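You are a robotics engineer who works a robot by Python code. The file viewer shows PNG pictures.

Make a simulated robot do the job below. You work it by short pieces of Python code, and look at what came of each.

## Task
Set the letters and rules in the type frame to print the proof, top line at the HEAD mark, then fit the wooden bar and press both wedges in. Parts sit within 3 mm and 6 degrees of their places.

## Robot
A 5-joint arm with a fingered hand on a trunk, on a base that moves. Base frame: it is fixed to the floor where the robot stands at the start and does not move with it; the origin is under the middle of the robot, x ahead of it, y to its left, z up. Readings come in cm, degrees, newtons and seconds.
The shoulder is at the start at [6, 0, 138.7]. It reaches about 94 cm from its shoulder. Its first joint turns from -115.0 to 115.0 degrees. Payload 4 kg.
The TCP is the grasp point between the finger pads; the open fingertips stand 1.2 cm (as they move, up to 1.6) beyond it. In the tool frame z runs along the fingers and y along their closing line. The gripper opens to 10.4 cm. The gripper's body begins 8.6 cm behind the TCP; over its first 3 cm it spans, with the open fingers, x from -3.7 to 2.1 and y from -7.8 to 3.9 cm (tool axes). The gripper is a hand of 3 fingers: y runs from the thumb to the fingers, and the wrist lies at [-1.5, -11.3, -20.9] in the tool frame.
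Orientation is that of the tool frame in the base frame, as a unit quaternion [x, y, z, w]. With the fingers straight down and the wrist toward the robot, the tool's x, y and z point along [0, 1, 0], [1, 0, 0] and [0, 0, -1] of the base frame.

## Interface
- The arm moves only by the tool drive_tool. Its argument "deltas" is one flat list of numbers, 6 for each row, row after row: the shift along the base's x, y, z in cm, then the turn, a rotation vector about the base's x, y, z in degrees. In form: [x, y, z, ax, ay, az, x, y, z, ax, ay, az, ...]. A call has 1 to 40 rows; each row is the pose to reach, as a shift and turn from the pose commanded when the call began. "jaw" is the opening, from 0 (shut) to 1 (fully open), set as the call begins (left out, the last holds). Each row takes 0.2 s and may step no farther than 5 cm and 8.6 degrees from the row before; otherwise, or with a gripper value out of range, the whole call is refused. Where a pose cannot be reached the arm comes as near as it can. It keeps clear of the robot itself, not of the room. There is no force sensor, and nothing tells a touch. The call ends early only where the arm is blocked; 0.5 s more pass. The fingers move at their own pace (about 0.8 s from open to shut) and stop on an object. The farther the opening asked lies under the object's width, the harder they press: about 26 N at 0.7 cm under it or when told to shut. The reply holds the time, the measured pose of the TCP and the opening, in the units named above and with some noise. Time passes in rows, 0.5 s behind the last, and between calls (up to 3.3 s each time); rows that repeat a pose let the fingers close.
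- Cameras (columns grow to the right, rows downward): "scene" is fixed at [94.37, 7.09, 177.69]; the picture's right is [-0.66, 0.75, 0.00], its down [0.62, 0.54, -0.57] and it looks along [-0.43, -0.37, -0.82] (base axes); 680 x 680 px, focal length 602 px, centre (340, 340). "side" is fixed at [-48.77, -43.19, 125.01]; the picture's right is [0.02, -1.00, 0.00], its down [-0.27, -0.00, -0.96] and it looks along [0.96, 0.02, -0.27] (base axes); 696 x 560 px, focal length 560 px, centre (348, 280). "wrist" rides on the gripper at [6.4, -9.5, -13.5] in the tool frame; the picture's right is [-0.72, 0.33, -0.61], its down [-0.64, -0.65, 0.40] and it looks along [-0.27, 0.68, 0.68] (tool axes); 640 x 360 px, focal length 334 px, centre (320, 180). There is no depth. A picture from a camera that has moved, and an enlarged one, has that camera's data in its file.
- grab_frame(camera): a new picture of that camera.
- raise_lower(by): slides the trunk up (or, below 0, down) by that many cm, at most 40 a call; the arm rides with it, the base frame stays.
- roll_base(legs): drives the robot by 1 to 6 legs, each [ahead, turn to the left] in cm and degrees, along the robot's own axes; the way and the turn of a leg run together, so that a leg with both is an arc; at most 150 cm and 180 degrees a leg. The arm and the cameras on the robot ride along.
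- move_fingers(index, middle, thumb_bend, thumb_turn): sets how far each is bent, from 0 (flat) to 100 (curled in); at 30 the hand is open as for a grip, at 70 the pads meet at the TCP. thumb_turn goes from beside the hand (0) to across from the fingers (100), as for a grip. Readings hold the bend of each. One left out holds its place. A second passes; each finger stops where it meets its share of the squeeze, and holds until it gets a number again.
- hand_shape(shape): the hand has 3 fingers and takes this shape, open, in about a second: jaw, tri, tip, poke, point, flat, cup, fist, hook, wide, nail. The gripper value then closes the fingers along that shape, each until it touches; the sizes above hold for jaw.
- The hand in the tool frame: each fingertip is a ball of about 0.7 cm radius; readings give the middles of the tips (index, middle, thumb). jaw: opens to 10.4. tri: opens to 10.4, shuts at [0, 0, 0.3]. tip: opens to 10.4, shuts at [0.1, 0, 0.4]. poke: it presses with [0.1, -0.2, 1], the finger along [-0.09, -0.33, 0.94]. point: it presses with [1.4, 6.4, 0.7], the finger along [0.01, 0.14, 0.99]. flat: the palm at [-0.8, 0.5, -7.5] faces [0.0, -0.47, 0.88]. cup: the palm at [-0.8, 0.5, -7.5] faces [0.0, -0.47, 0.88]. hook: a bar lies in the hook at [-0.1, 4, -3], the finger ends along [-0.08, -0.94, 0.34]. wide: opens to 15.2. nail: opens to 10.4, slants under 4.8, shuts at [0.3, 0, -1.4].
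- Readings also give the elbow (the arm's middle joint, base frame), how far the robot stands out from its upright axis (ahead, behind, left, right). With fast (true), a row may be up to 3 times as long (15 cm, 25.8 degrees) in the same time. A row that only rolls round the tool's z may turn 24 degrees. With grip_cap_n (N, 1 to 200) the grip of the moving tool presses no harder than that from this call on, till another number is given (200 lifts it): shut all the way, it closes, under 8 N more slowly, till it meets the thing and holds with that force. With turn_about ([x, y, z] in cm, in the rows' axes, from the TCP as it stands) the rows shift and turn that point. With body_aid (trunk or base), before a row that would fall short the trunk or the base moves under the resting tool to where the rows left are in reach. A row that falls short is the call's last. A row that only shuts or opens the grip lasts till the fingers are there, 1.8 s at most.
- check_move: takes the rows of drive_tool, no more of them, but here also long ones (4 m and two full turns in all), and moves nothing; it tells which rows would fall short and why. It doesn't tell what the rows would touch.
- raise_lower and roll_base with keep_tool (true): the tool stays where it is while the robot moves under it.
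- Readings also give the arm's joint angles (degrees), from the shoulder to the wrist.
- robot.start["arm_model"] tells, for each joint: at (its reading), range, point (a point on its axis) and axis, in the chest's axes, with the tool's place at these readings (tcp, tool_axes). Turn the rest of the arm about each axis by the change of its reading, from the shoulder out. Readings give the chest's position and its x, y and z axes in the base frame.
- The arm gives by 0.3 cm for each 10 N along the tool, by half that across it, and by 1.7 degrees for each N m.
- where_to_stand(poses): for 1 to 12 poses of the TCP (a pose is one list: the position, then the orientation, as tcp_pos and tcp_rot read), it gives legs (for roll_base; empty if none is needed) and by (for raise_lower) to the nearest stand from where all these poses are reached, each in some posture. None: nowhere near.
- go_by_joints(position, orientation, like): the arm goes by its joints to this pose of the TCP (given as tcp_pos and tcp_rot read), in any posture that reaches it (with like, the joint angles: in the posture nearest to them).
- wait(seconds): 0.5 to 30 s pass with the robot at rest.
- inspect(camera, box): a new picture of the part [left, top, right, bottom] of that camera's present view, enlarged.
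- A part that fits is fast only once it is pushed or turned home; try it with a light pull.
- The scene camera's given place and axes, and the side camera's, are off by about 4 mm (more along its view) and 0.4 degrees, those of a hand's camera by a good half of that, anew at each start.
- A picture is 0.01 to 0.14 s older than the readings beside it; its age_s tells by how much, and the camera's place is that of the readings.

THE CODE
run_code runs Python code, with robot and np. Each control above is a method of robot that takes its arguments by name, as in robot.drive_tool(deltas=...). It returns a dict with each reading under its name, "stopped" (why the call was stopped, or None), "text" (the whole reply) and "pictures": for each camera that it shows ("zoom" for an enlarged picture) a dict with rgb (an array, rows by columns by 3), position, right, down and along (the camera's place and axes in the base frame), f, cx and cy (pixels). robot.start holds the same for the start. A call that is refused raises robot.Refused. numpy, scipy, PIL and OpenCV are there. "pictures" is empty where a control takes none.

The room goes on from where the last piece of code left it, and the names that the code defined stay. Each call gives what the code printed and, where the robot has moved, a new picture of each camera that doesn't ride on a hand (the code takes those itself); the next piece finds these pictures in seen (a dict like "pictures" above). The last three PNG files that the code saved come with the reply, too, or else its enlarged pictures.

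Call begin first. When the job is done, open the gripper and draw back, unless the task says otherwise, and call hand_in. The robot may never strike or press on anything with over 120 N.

Request:
begin()

```text
The code runs in /workdir/runs/start0.
t: 0.0
tcp_pos: [33.43, 1.75, 95.41]
tcp_rot: [0.706, 0.708, 0.001, -0.001]
grip_width: 10.38
shape: jaw
bend: [30.0, 30.0, 30.0, 97.0]
fingertips: [[0.63, 5.79, 0.3], [-1.09, 5.9, 0.36], [0.02, -5.89, 0.21]]
joint angles: [-0.4, 68.3, 0.0, 145.8, 0.0, -71.1, 0.4]
elbow: [39.0, 0.31, 147.66]
trunk travel left (down, up): [-90.0, 9.0]
robot x, y, heading: [0.12, 0.44, -0.1]
stands out: [45.9, 28.6, 32.6, 32.6]
chest position: [-0.01, -0.05, 138.6]
chest axes: [[1.0, 0.0, 0.0], [0.0, 1.0, -0.0001], [0.0, 0.0001, 1.0]]
at 0 s; pictures: scene, side
```

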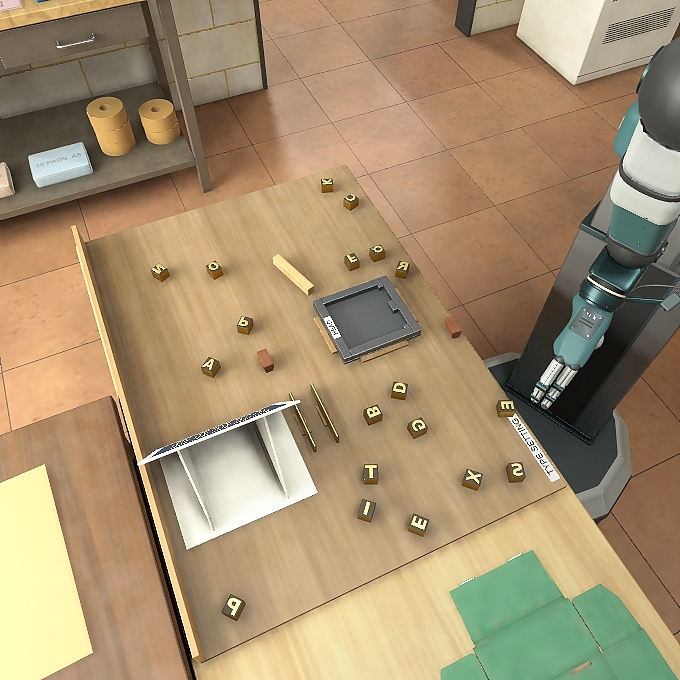

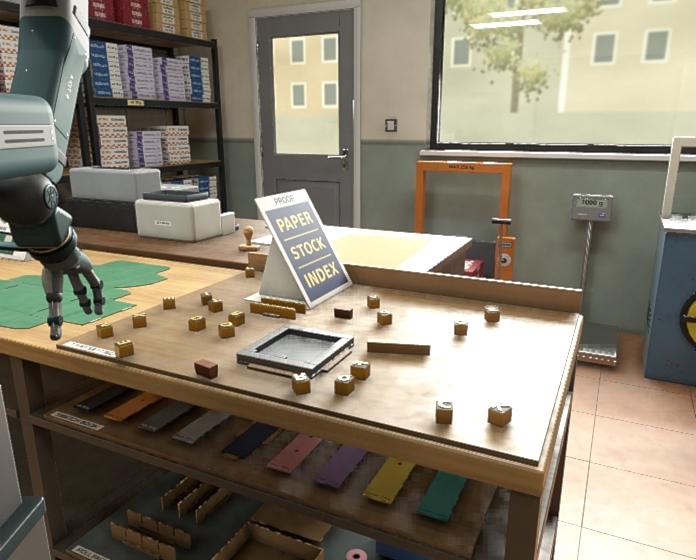

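```python
import json
print({k:(v if k!='pictures' else list(v)) for k,v in robot.start.items()})
from PIL import Image
def sv(p,name):
    Image.fromarray(p['rgb']).save(name)
r=robot.inspect(camera='scene',box=[290,250,450,410]); sv(r['pictures']['zoom'],'a.png')
print({k:v for k,v in r['pictures']['zoom'].items() if k!='rgb'}, r['pictures']['zoom']['rgb'].shape)
r=robot.inspect(camera='side',box=[220,180,400,400]); sv(r['pictures']['zoom'],'b.png')
r=robot.grab_frame(camera='wrist'); sv(r['pictures']['wrist'],'c.png')
print(r['text'])
```

```text
{'stopped': None, 'text': 't: 0.0\ntcp_pos: [33.43, 1.75, 95.41]\ntcp_rot: [0.706, 0.708, 0.001, -0.001]\ngrip_width: 10.38\nshape: jaw\nbend: [30.0, 30.0, 30.0, 97.0]\nfingertips: [[0.63, 5.79, 0.3], [-1.09, 5.9, 0.36], [0.02, -5.89, 0.21]]\njoint angles: [-0.4, 68.3, 0.0, 145.8, 0.0, -71.1, 0.4]\nelbow: [39.0, 0.31, 147.66]\ntrunk travel left (down, up): [-90.0, 9.0]\nrobot x, y, heading: [0.12, 0.44, -0.1]\nstands out: [45.9, 28.6, 32.6, 32.6]\nchest position: [-0.01, -0.05, 138.6]\nchest axes: [[1.0, 0.0, 0.0], [0.0, 1.0, -0.0001], [0.0, 0.0001, 1.0]]', 't': 0.0, 'tcp_pos': [33.43, 1.75, 95.41], 'tcp_rot': [0.706, 0.708, 0.001, -0.001], 'grip_width': 10.38, 'shape': 'jaw', 'bend': [30.0, 30.0, 30.0, 97.0], 'fingertips': [[0.63, 5.79, 0.3], [-1.09, 5.9, 0.36], [0.02, -5.89, 0.21]], 'joint angles': [-0.4, 68.3, 0.0, 145.8, 0.0, -71.1, 0.4], 'elbow': [39.0, 0.31, 147.66], 'trunk travel left (down, up)': [-90.0, 9.0], 'robot x, y, heading': [0.12, 0.44, -0.1], 'stands out': [45.9, 28.6, 32.6, 32.6], 'chest position': [-0.01, -0.05, 138.6], 'chest axes': [[1.0, 0.0, 0.0], [0.0, 1.0, -0.0001], [0.0, 0.0001, 1.0]], 'pictures': ['scene', 'wrist', 'side'], 'arm_model': {'at': [-0.43, 68.3, 0.0, 145.83, 0.0, -71.13, 0.36], 'range':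 [[-112.0, 112.0], [-18.0, 155.0], [0.0, 0.0], [2.0, 147.0], [0.0, 0.0], [-115.0, 115.0], [-172.0, 172.0]], 'point': [[6.0, -0.01, -9.99], [6.0, -0.01, 0.01], [15.45, 0.06, 3.77], [38.91, 0.23, 9.09], [35.63, 0.21, -2.4], [22.1, 0.11, -22.37], [26.32, 0.14, -27.96]], 'axis': [[0.0, 0.0001, -1.0], [-0.0075, 1.0, 0.0001], [0.0, 0.0, 0.0], [-0.0075, 1.0, 0.0001], [0.0, 0.0, 0.0], [-0.0075, 1.0, 0.0001], [0.6018, 0.0046, -0.7987]], 'slides': [False, False, False, False, False, False, False], 'tcp': [33.45, 1.73, -43.28], 'tool_axes': [[-0.0025, 1.0, 0.0038], [1.0, 0.0025, 0.0], [-0.0001, 0.0038, -1.0]]}}
{'position': array([ 94.37,   7.09, 177.69]), 'right': array([-0.6587,  0.7524,  0.    ]), 'down': array([ 0.6197,  0.5426, -0.567 ]), 'along': array([-0.4266, -0.3735, -0.8237]), 'f': 2557.0, 'cx': 212.5, 'cy': 382.5, 'age_s': 0.042} (680, 680, 3)
taken
at 0 s; pictures: a.png, b.png, c.png
```

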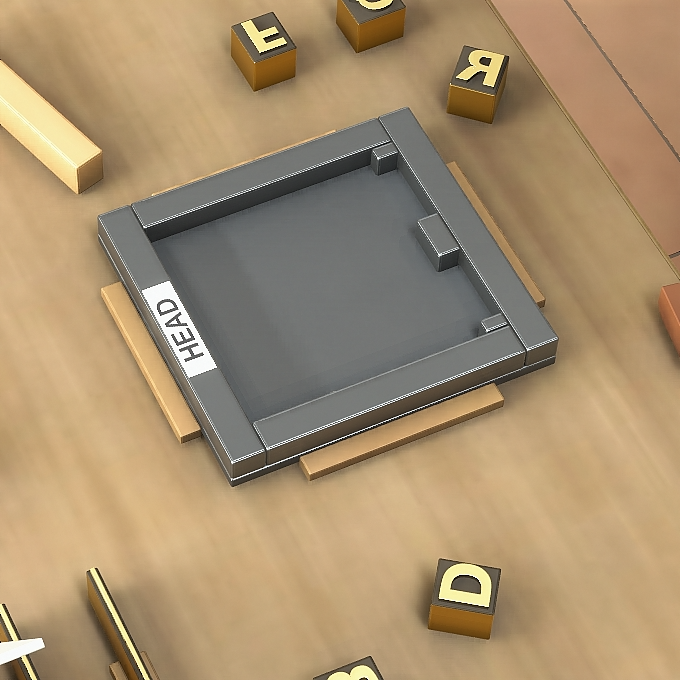

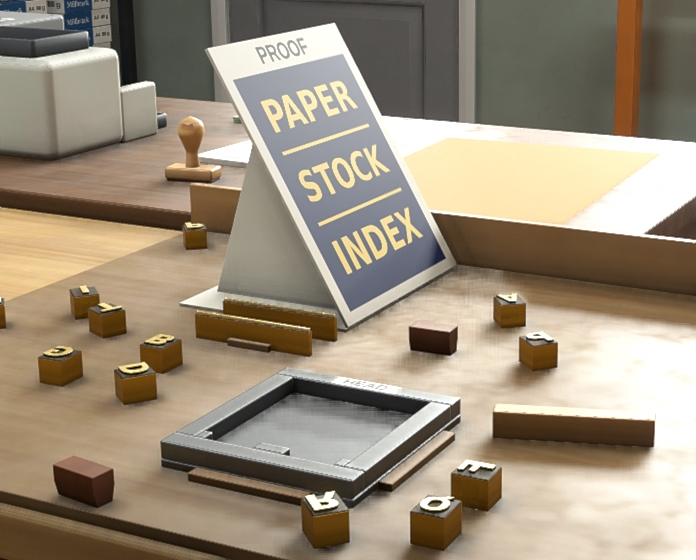

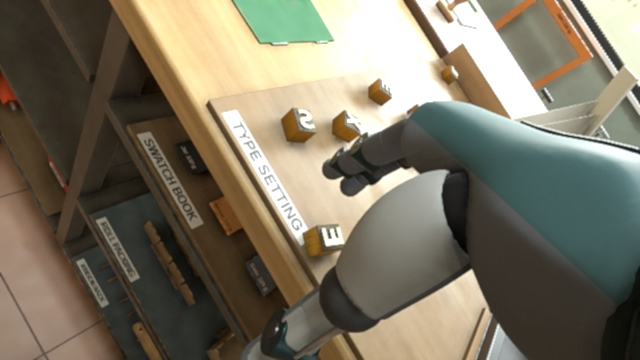

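```python
Z={}
for n,b in dict(a=[300,160,440,300],b=[130,230,330,430],c=[340,370,540,570]).items():
    r=robot.inspect(camera='scene',box=b); Z[n]=r['pictures']['zoom']; sv(Z[n],n+'.png')
for k,p in robot.start['pictures'].items(): print(k,{a:b for a,b in p.items() if a!='rgb'})
```

```text
scene {'position': array([ 94.37,   7.09, 177.69]), 'right': array([-0.6587,  0.7524,  0.    ]), 'down': array([ 0.6197,  0.5426, -0.567 ]), 'along': array([-0.4266, -0.3735, -0.8237]), 'f': 601.6, 'cx': 340.0, 'cy': 340.0, 'age_s': 0.042}
wrist {'position': array([ 23.98,   8.03, 108.87]), 'right': array([ 0.3284, -0.7214,  0.6098]), 'down': array([-0.651 , -0.6406, -0.4073]), 'along': array([ 0.6844, -0.2632, -0.6799]), 'f': 333.7, 'cx': 320.0, 'cy': 180.0, 'age_s': 0.034}
side {'position': array([-48.77, -43.19, 125.01]), 'right': array([ 0.0178, -0.9998,  0.    ]), 'down': array([-0.2658, -0.0047, -0.964 ]), 'along': array([ 0.9639,  0.0172, -0.2658]), 'f': 560.4, 'cx': 348.0, 'cy': 280.0, 'age_s': 0.038}
at 0 s; pictures: a.png, b.png, c.png
```

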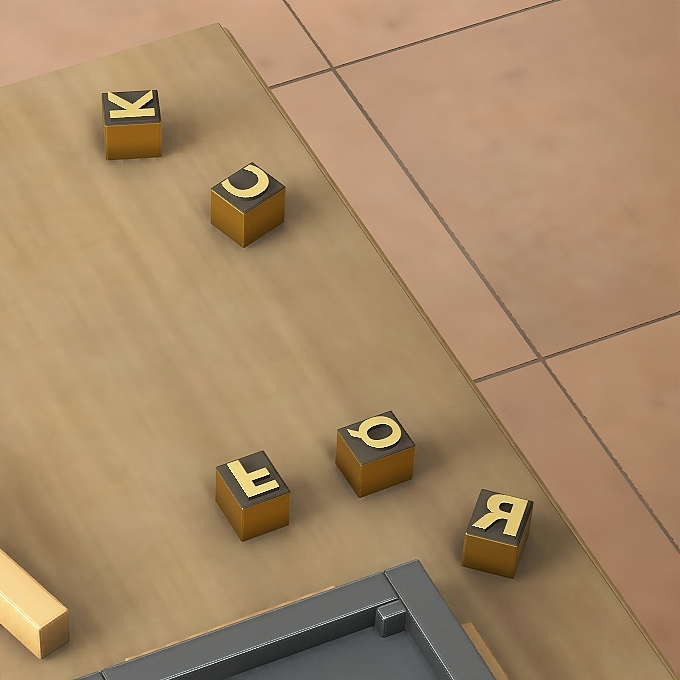

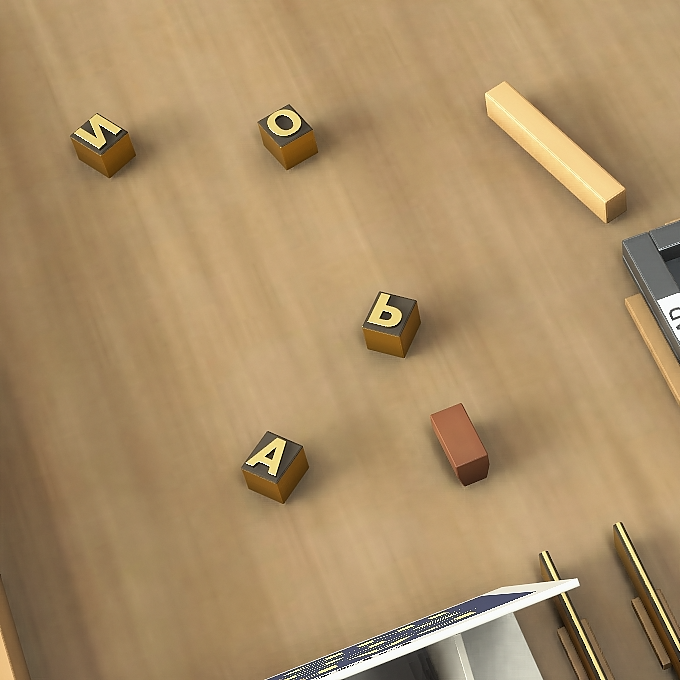

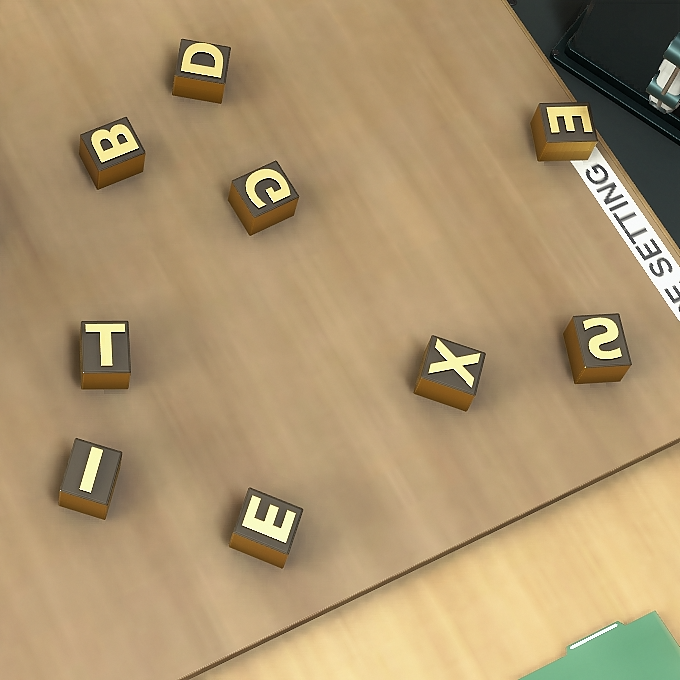

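```python
np.set_printoptions(precision=2,suppress=True,linewidth=150)
def ray(p,u,v):
    d=np.array(p['along'])+np.array(p['right'])*(u-p['cx'])/p['f']+np.array(p['down'])*(v-p['cy'])/p['f']
    return np.array(p['position'],float),d/np.linalg.norm(d)
def onz(p,u,v,z):
    o,d=ray(p,u,v); return o+d*(z-o[2])/d[2]
def proj(p,X):
    X=np.asarray(X,float)-np.array(p['position']); w=X@np.array(p['along'])
    return np.stack([p['cx']+p['f']*(X@np.array(p['right']))/w,p['cy']+p['f']*(X@np.array(p['down']))/w],-1)
def tri(*rs):
    A=np.zeros((3,3));b=np.zeros(3)
    for o,d in rs:
        M=np.eye(3)-np.outer(d,d);A+=M;b+=M@o
    X=np.linalg.solve(A,b)
    return X,[round(float(np.linalg.norm((np.eye(3)-np.outer(d,d))@(X-o))),2) for o,d in rs]
def zoom(cam,box,name=None):
    p=robot.inspect(camera=cam,box=[int(x) for x in box])['pictures']['zoom']
    if name: sv(p,name)
    return p
zs=zoom('scene',[308,262,428,382],'a.png')
zd=zoom('side',[230,300,370,412],'b.png')
zd2=zoom('side',[180,340,240,390],'c.png')
```

```text
at 0 s; pictures: a.png, b.png, c.png
```

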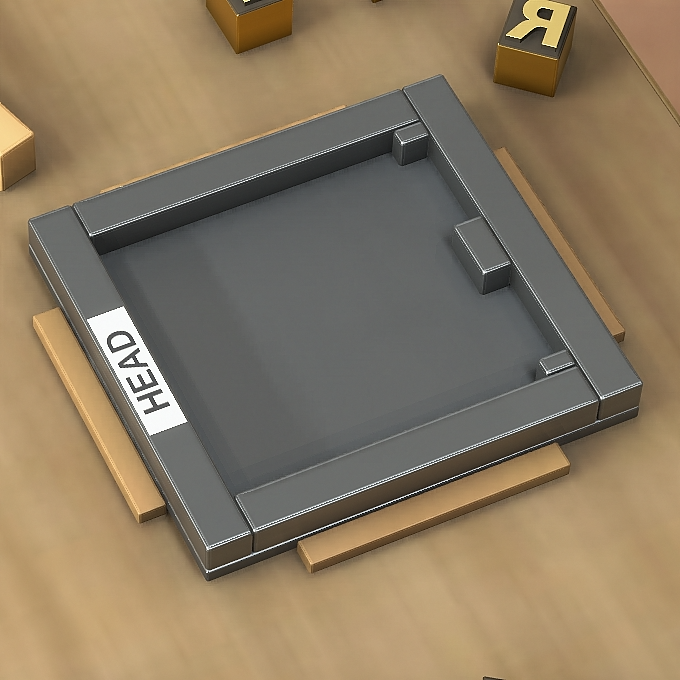

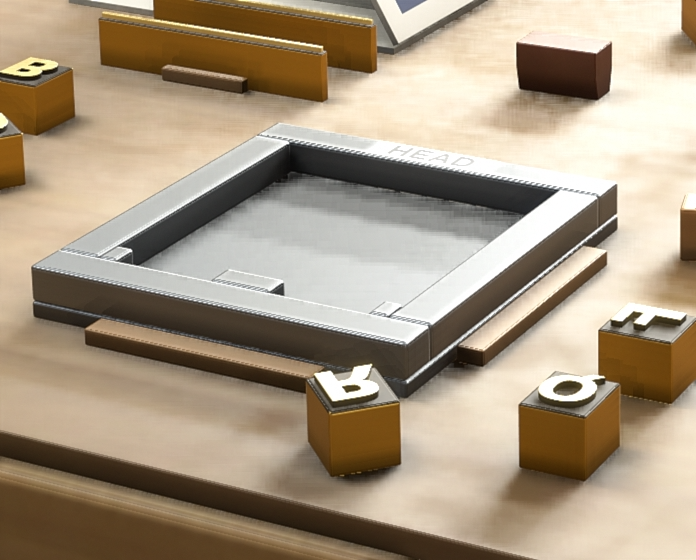

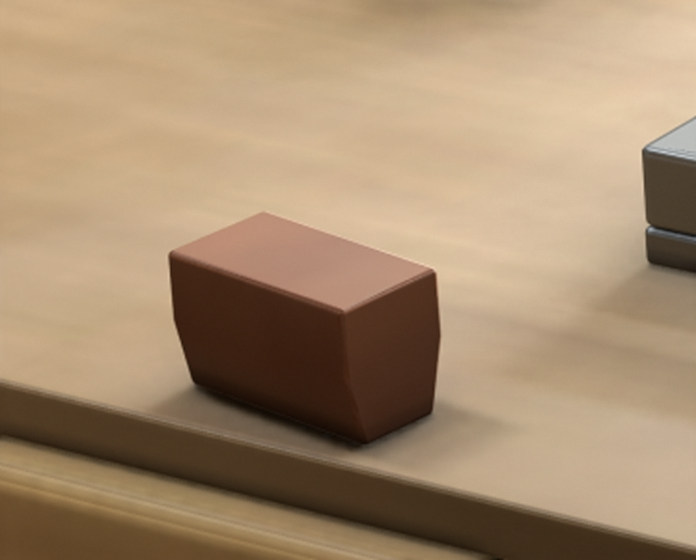

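```python
pairs=dict(HR=((29,219),(617,185)),FR=((443,75),(407,340)),FL=((642,382),(33,266)),HL=((207,546),(279,123)),
 FLb=((638,416),(34,316)), iHL=((236,493),(291,142)), iHR=((91,236),(566,191)))
P={}
for k,(a,b) in pairs.items():
    P[k],e=tri(ray(zs,*a),ray(zd,*b)); print(k,P[k],e)
for a,b in [('HR','HL'),('FR','FL'),('HR','FR'),('HL','FL'),('iHR','iHL')]:
    d=P[a]-P[b]; print(a,b,np.linalg.norm(d),np.degrees(np.arctan2(d[1],d[0])))
```

```text
HR [ 44.89 -42.76  88.75] [0.17, 0.17]
FR [ 31.05 -36.31  88.9 ] [0.14, 0.14]
FL [ 36.84 -23.46  88.83] [0.18, 0.18]
HL [ 50.77 -29.87  88.86] [0.14, 0.14]
FLb [ 36.85 -23.38  87.03] [0.16, 0.16]
iHL [ 48.68 -30.53  88.85] [0.09, 0.09]
iHR [ 44.07 -40.85  88.77] [0.06, 0.06]
HR HL 14.173753561411736 -114.51203356594648
FR FL 14.097062726604616 -114.24487467259209
HR FR 15.266211886668929 -24.989439429762
HL FL 15.330739197819359 -24.70119795810061
iHR iHL 11.308227960635287 -114.08065082033238
at 0 s; pictures: none, as the robot has not moved
```

```python
import cv2
def ortho(p,c,half,z,s,ang=0):
    # picture: up = direction ang (deg), right = ang-90 ; s px per cm
    hw,hh=(half,half) if np.isscalar(half) else half
    W,H=int(2*hw*s),int(2*hh*s)
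    a=np.radians(ang); up=np.array([np.cos(a),np.sin(a)]); rt=np.array([np.sin(a),-np.cos(a)])
    jj,ii=np.meshgrid(np.arange(W),np.arange(H))
    xy=np.array(c[:2])+((jj+.5-W/2)/s)[...,None]*rt+((H/2-ii-.5)/s)[...,None]*up
    uv=proj(p,np.concatenate([xy,np.full((H,W,1),z)],-1)).astype(np.float32)-0.5
    return cv2.remap(p['rgb'],uv[...,0],uv[...,1],cv2.INTER_CUBIC)
S0=robot.grab_frame(camera='scene')['pictures']['scene']
im=ortho(S0,[55,-30],55,87.0,9).copy()
for x in range(0,111,10):
    v=int((110-x)*9); cv2.line(im,(0,v),(990,v),(255,255,255),1); cv2.putText(im,str(x),(2,v-2),0,.5,(0,0,255),1)
for y in range(-80,26,10):
    u=int((25-y)*9); cv2.line(im,(u,0),(u,990),(255,255,255),1); cv2.putText(im,str(y),(u+2,985),0,.5,(0,0,255),1)
Image.fromarray(im).save('a.png')
zd3=zoom('side',[240,280,360,340],'b.png')
zs3=zoom('scene',[265,365,365,465],'c.png')
```

```text
at 0 s; pictures: a.png, b.png, c.png
```

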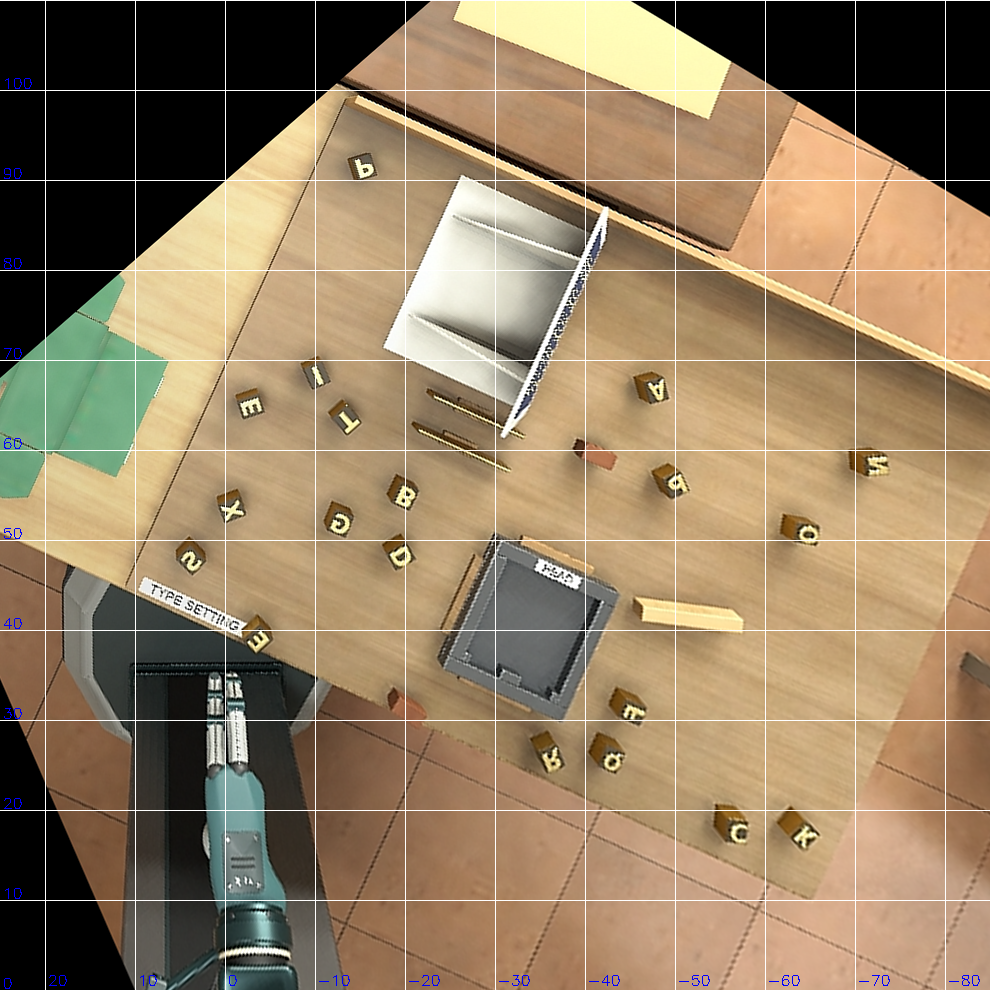

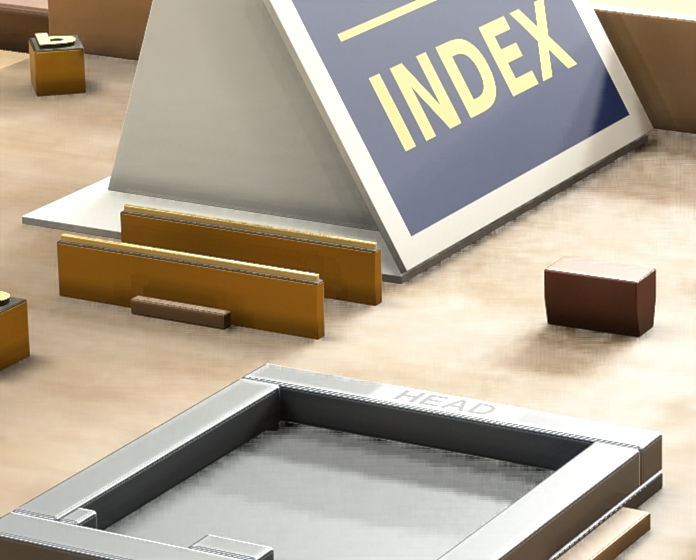

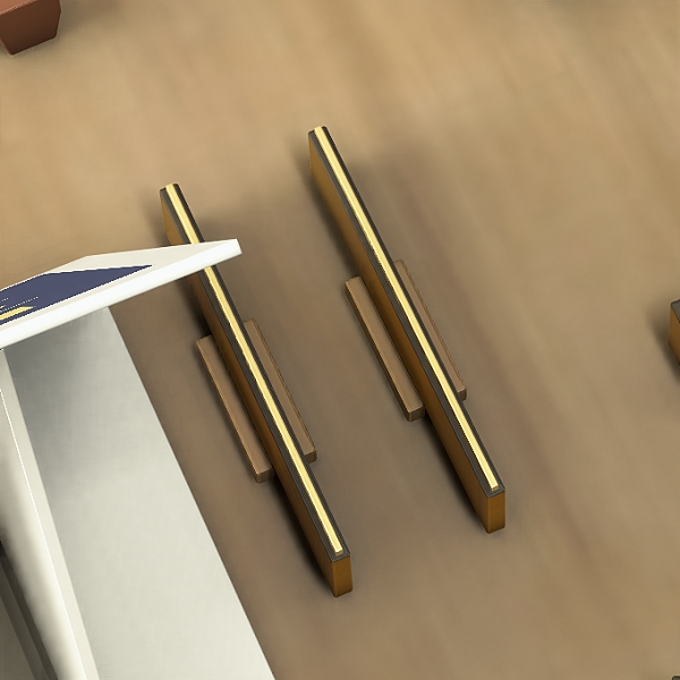

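```python
L0=dict(K=(327,185),C=(351,202),F=(352,261),Q=(377,253),R=(402,269),N=(160,272),O=(214,269),P1=(245,325),A=(211,367),D=(399,390),B=(373,414),G=(417,428),E1=(506,408),T=(371,474),X=(472,479),S=(516,472),I=(367,510),E2=(418,525),P2=(233,607),W1=(265,360),W2=(453,326),BAR=(293,274))
ZI={}
for k,(u,v) in L0.items():
    h=28 if k!='BAR' else 40
    ZI[k]=zoom('scene',[u-h,v-h,u+h,v+h])
print(ZI['K']['f'],ZI['K']['rgb'].shape)
C0={k:onz(S0,u,v,88.2) for k,(u,v) in L0.items()}
HD=-24.6
tiles=[]
for k in L0:
    if k=='BAR': continue
    t=ortho(ZI[k],C0[k],3,89.2,40,HD).copy(); cv2.putText(t,k,(3,18),0,.6,(255,0,0),2); tiles.append(t)
while len(tiles)%6: tiles.append(tiles[0]*0)
Image.fromarray(np.vstack([np.hstack(tiles[i:i+6]) for i in range(0,len(tiles),6)])).save('a.png')
sv(ZI['R'],'b.png')
zR=zoom('side',[282,362,322,400],'c.png')
```

```text
7305.6 (680, 680, 3)
at 0 s; pictures: a.png, b.png, c.png
```

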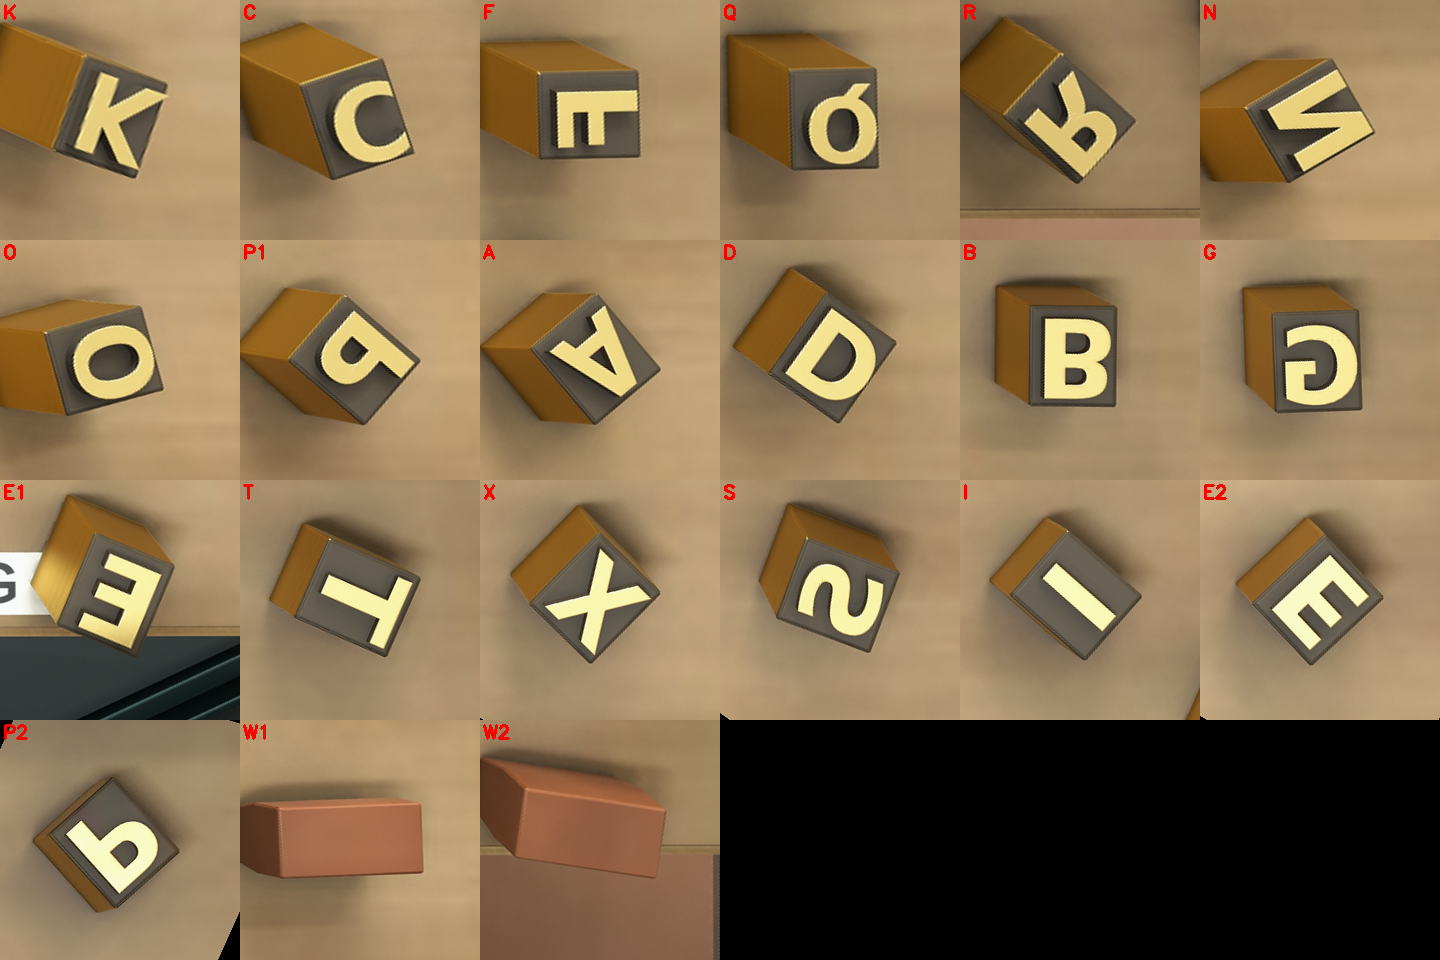

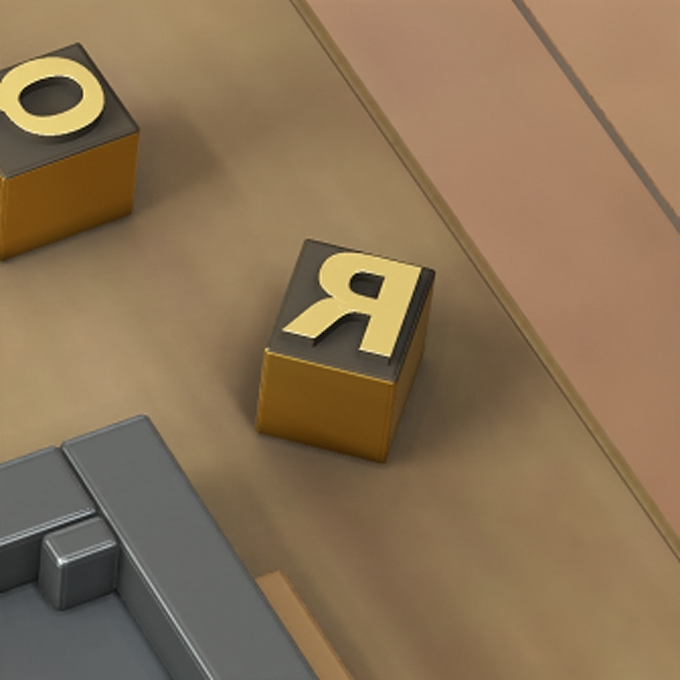

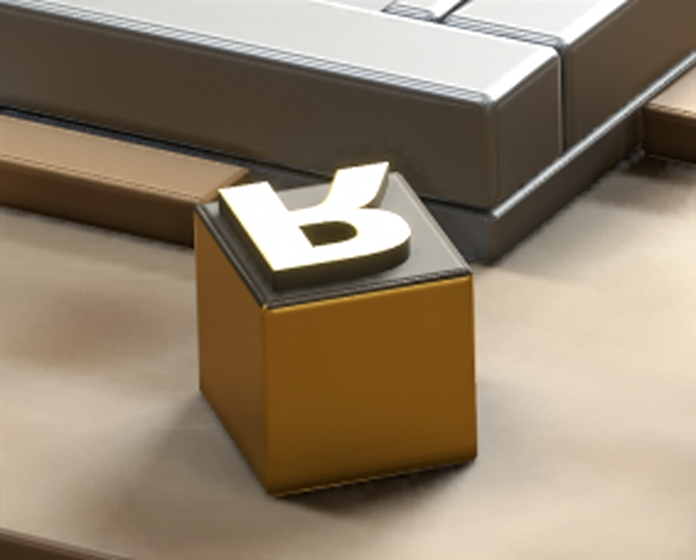

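```python
def TT(pa,pb,d):
    o={}
    for k,(a,b) in d.items():
        o[k],e=tri(ray(pa,*a),ray(pb,*b)); print(k,o[k],e)
    return o
q=TT(ZI['R'],zR,dict(a=((436,270),(268,308)),b=((304,239),(472,275)),c=((397,381),(195,205)),d=((265,347),(398,172)),cb=((387,462),(200,390)),g1=((421,266),(273,268)),g2=((391,357),(217,189)),g3=((281,331),(390,162))))
print(np.linalg.norm(q['a']-q['b']),np.linalg.norm(q['c']-q['d']),np.linalg.norm(q['a']-q['c']),np.linalg.norm(q['b']-q['d']))
sv(ZI['BAR'],'a.png'); zB=zoom('side',[360,320,440,380],'b.png'); sv(ZI['W2'],'c.png')
```

```text
a [ 25.65 -34.6   89.02] [0.23, 0.23]
b [ 26.52 -36.58  89.  ] [0.27, 0.27]
c [ 27.95 -33.62  89.04] [0.23, 0.23]
d [ 28.79 -35.62  89.04] [0.25, 0.25]
cb [ 27.9  -33.62  87.01] [0.23, 0.23]
g1 [ 25.97 -34.66  89.31] [0.26, 0.26]
g2 [ 27.8  -33.88  89.29] [0.24, 0.24]
g3 [ 28.52 -35.55  89.27] [0.23, 0.23]
2.161348270054607 2.1684922015058024 2.4997795519873716 2.4622580184797016
at 0 s; pictures: a.png, b.png, c.png
```

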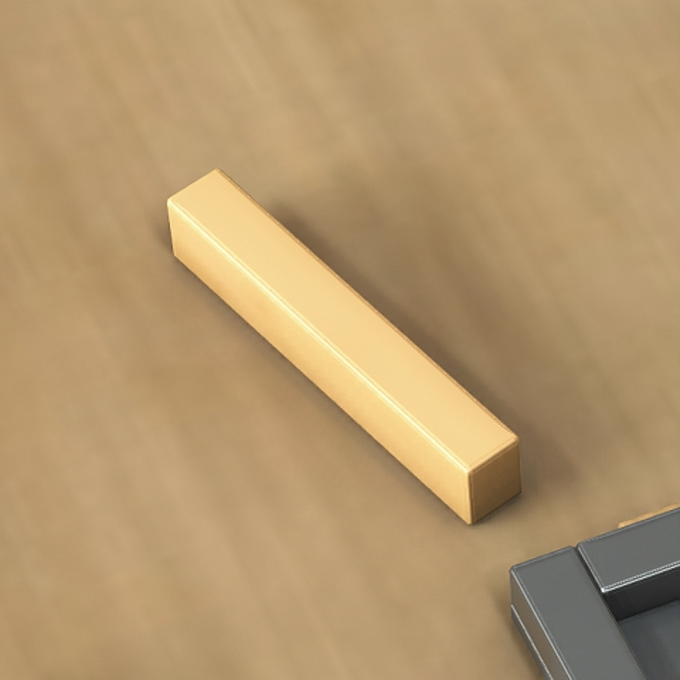

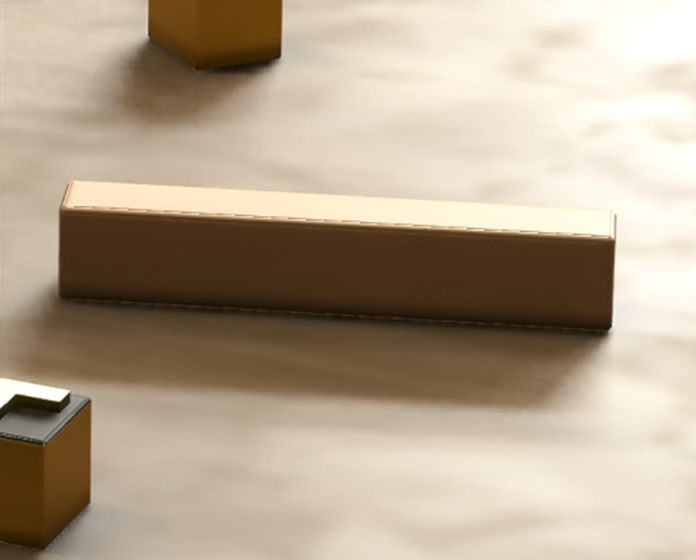

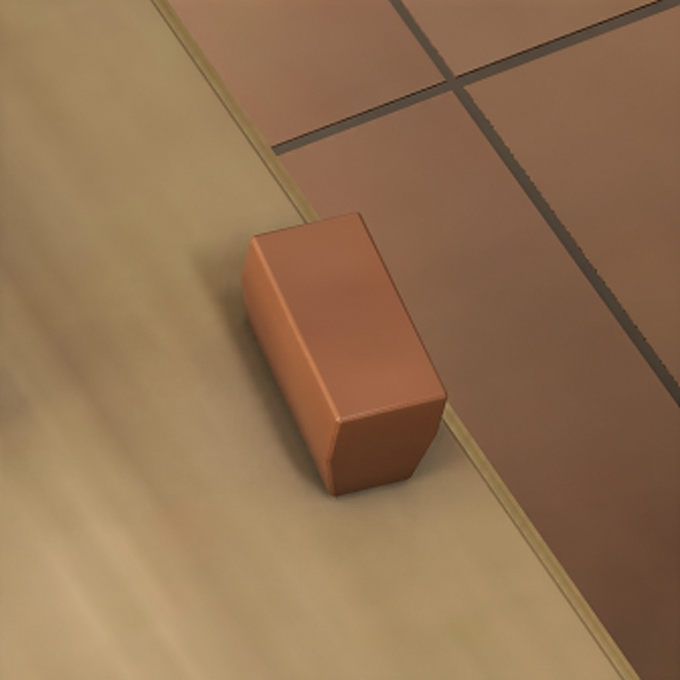

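```python
print('bar'); q=TT(ZI['BAR'],zB,dict(a=((218,168),(614,238)),b=((167,201),(617,213)),c=((469,472),(69,181)),d=((519,438),(61,208)),db=((521,491),(60,297))))
print(np.linalg.norm(q['a']-q['b']),np.linalg.norm(q['c']-q['d']),np.linalg.norm(q['a']-q['d']),np.degrees(np.arctan2(*(q['d']-q['a'])[1::-1])))
print('wedge'); q=TT(ZI['W2'],zd2,dict(a=((360,212),(344,312)),b=((252,237),(437,270)),c=((338,421),(264,212)),d=((447,398),(169,253)),db=((411,477),(193,384)),dm=((434,440),(175,322))))
print(np.linalg.norm(q['a']-q['b']),np.linalg.norm(q['c']-q['d']),np.linalg.norm(q['a']-q['d']),np.degrees(np.arctan2(*(q['d']-q['a'])[1::-1])))
print('rule'); q=TT(zs3,zd3,dict(a=((326,128),(320,281)),d=((505,490),(58,243)),db=((504,528),(60,294)),a2=((178,184),(377,251)),d2=((350,555),(121,213))))
print(np.linalg.norm(q['a']-q['d']),np.degrees(np.arctan2(*(q['d']-q['a'])[1::-1])),np.linalg.norm(onz(zs3,505,490,89)-onz(zs3,487,497,89)))
FC=(P['HR']+P['FR']+P['FL']+P['HL'])/4; print(FC)
def grid(im,s,step=1):
    im=im.copy();H,W=im.shape[:2]
    n=int(max(H,W)/2/s/step)+1
    for k in range(-n,n+1):
        u=int(round(W/2+k*step*s)); v=int(round(H/2+k*step*s))
        cv2.line(im,(u,0),(u,12),(255,0,0),1); cv2.line(im,(0,v),(12,v),(255,0,0),1)
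        cv2.putText(im,str(-k*step),(u-6,26),0,.4,(255,0,0),1); cv2.putText(im,str(-k*step),(14,v+4),0,.4,(255,0,0),1)
    return im
Image.fromarray(grid(ortho(zs,FC,9,88.83,50,HD),50)).save('a.png')
zc=zoom('scene',[120,380,330,590],'b.png'); zc2=zoom('side',[235,180,375,320],'c.png')
```

```text
bar
a [ 40.81 -55.84  88.92] [0.17, 0.17]
b [ 42.29 -56.07  88.85] [0.15, 0.15]
c [ 43.64 -45.2   88.92] [0.17, 0.17]
d [ 42.17 -45.02  88.92] [0.17, 0.17]
db [ 42.17 -45.03  87.02] [0.19, 0.19]
1.4953856532962364 1.472711760976405 10.906740154406021 82.82916483747465
wedge
a [ 30.42 -20.66  89.08] [0.18, 0.18]
b [ 31.87 -21.6   89.07] [0.19, 0.19]
c [ 33.81 -18.65  89.07] [0.19, 0.19]
d [ 32.39 -17.69  89.06] [0.19, 0.19]
db [ 32.52 -17.84  87.  ] [0.18, 0.18]
dm [ 32.41 -17.69  87.99] [0.19, 0.19]
1.7361004151822002 1.7219444250120706 3.564333506118494 56.41341111885019
rule
a [ 58.34 -30.6   89.1 ] [0.02, 0.02]
d [ 62.79 -20.68  89.02] [0.03, 0.03]
db [ 62.86 -20.65  87.05] [0.03, 0.03]
a2 [ 61.92 -32.28  89.05] [0.0, 0.0]
d2 [ 66.45 -22.33  89.02] [0.01, 0.01]
10.87929971359035 65.82409934308792 0.46265659132931497
[ 40.89 -33.1   88.83]
at 0 s; pictures: a.png, b.png, c.png
```

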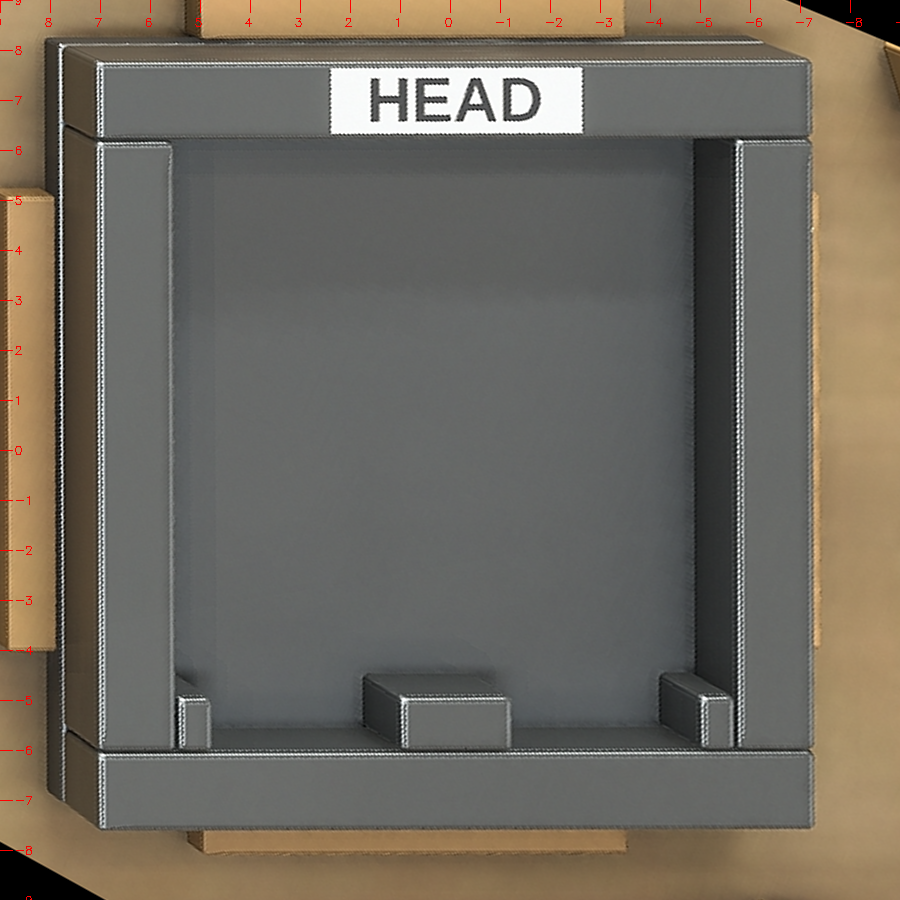

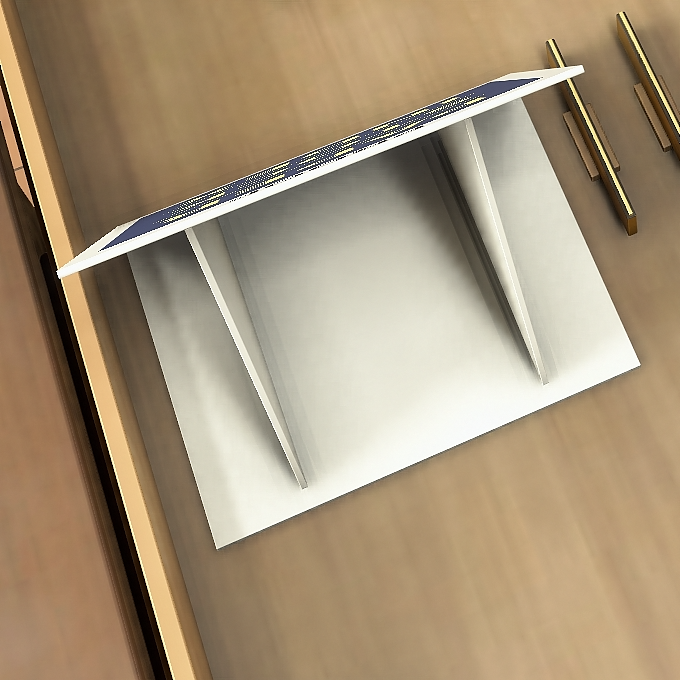

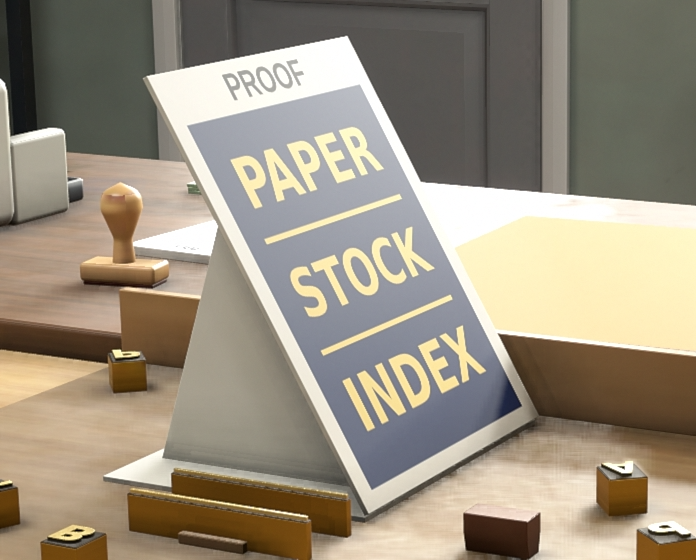

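```python
from scipy.spatial.transform import Rotation as Rot
def hold(jaw=None,n=4,**k):
    a=dict(deltas=[0.0]*6*n,**k)
    if jaw is not None: a['jaw']=jaw
    return robot.drive_tool(**a)
tiles=[]
for sh in ['jaw','tri','tip','nail']:
    r=robot.hand_shape(shape=sh)
    for j in [0.5,0.4,0.3,0.24,0.05]:
        r=hold(j,5)
        print(sh,j,r['grip_width'],r['bend'],r['fingertips'])
        if j==0.24:
            a=zoom('side',[20,240,140,345])['rgb']; b=zoom('scene',[505,325,605,425])['rgb']
            w=robot.grab_frame(camera='wrist')['pictures']['wrist']['rgb']
            tiles.append(np.vstack([cv2.resize(a,(460,370)),cv2.resize(b,(460,460)),cv2.resize(w,(460,259))]))
Image.fromarray(np.hstack(tiles)).save('a.png')
print(r['text'])
```

```text
jaw 0.5 5.06 [50.0, 50.0, 50.0, 100.0] [[0.6, 3.34, 0.36], [-1.07, 3.31, 0.41], [0.05, -3.44, 0.32]]
jaw 0.4 4.02 [54.0, 54.0, 55.0, 100.0] [[0.64, 2.75, 0.38], [-1.12, 2.7, 0.4], [0.05, -2.92, 0.32]]
jaw 0.3 3.1 [58.0, 58.0, 58.0, 100.0] [[0.57, 2.31, 0.37], [-1.07, 2.37, 0.37], [0.05, -2.37, 0.29]]
jaw 0.24 2.29 [60.0, 60.0, 62.0, 100.0] [[0.61, 1.97, 0.45], [-1.07, 1.95, 0.36], [0.02, -1.87, 0.31]]
jaw 0.05 0.54 [68.0, 69.0, 68.0, 100.0] [[0.69, 1.09, 0.39], [-1.13, 0.96, 0.44], [0.02, -1.11, 0.32]]
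tri 0.5 5.17 [50.0, 51.0, 50.0, 100.0] [[0.77, 3.34, 0.44], [-0.81, 3.31, 0.26], [0.01, -3.34, 0.36]]
tri 0.4 4.11 [54.0, 54.0, 54.0, 100.0] [[0.79, 2.82, 0.37], [-0.75, 2.78, 0.31], [-0.01, -2.87, 0.29]]
tri 0.3 3.1 [58.0, 58.0, 58.0, 100.0] [[0.82, 2.33, 0.32], [-0.77, 2.34, 0.42], [-0.02, -2.38, 0.37]]
tri 0.24 2.32 [60.0, 60.0, 61.0, 100.0] [[0.88, 1.96, 0.43], [-0.91, 1.98, 0.3], [0.0, -2.03, 0.31]]
tri 0.05 0.5 [68.0, 68.0, 68.0, 100.0] [[0.94, 0.9, 0.4], [-0.91, 0.96, 0.41], [-0.01, -0.97, 0.3]]
tip 0.5 5.11 [50.0, 93.0, 50.0, 100.0] [[0.0, 3.18, 0.41], [-0.89, -0.42, -4.76], [0.04, -3.36, 0.27]]
tip 0.4 3.93 [53.0, 93.0, 54.0, 100.0] [[0.12, 2.82, 0.36], [-0.89, -0.42, -4.76], [0.04, -2.99, 0.31]]
tip 0.3 2.82 [58.0, 93.0, 59.0, 100.0] [[-0.03, 2.16, 0.4], [-0.89, -0.42, -4.76], [-0.05, -2.24, 0.22]]
tip 0.24 2.33 [60.0, 93.0, 62.0, 100.0] [[0.03, 2.03, 0.42], [-0.89, -0.42, -4.76], [0.03, -2.04, 0.37]]
tip 0.05 0.42 [67.0, 93.0, 68.0, 100.0] [[0.12, 0.92, 0.39], [-0.89, -0.42, -4.76], [-0.02, -0.98, 0.27]]
nail 0.5 5.17 [57.0, 93.0, 38.0, 100.0] [[-0.01, 3.36, -1.16], [-0.89, -0.42, -4.76], [0.03, -3.32, -1.18]]
nail 0.4 4.1 [64.0, 93.0, 42.0, 100.0] [[0.06, 2.82, -1.34], [-0.89, -0.42, -4.76], [0.1, -2.82, -1.5]]
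nail 0.3 3.08 [70.0, 93.0, 50.0, 100.0] [[0.22, 2.33, -1.35], [-0.89, -0.42, -4.76], [0.14, -2.25, -1.49]]
nail 0.24 2.49 [71.0, 93.0, 50.0, 100.0] [[0.17, 1.98, -1.29], [-0.89, -0.42, -4.76], [0.19, -2.12, -1.46]]
nail 0.05 0.48 [75.0, 93.0, 50.0, 100.0] [[0.35, 0.88, -1.43], [-0.89, -0.42, -4.76], [0.27, -1.11, -1.46]]
t: 38.4
tcp_pos: [33.43, 1.76, 95.41]
tcp_rot: [0.706, 0.708, 0.001, -0.001]
grip_width: 0.48
shape: nail
bend: [75.0, 93.0, 50.0, 100.0]
fingertips: [[0.35, 0.88, -1.43], [-0.89, -0.42, -4.76], [0.27, -1.11, -1.46]]
joint angles: [-0.4, 68.3, 0.0, 145.8, 0.0, -71.1, 0.4]
elbow: [39.0, 0.31, 147.66]
joints allow a turn about the tool's z of: [0.0, 0.0]
trunk travel left (down, up): [-90.0, 9.0]
robot x, y, heading: [0.12, 0.44, -0.1]
stands out: [45.9, 28.6, 32.6, 32.6]
chest position: [-0.01, -0.05, 138.6]
chest axes: [[1.0, 0.0, 0.0], [0.0, 1.0, -0.0001], [0.0, 0.0001, 1.0]]
at 38 s; pictures: scene, side, a.png
```

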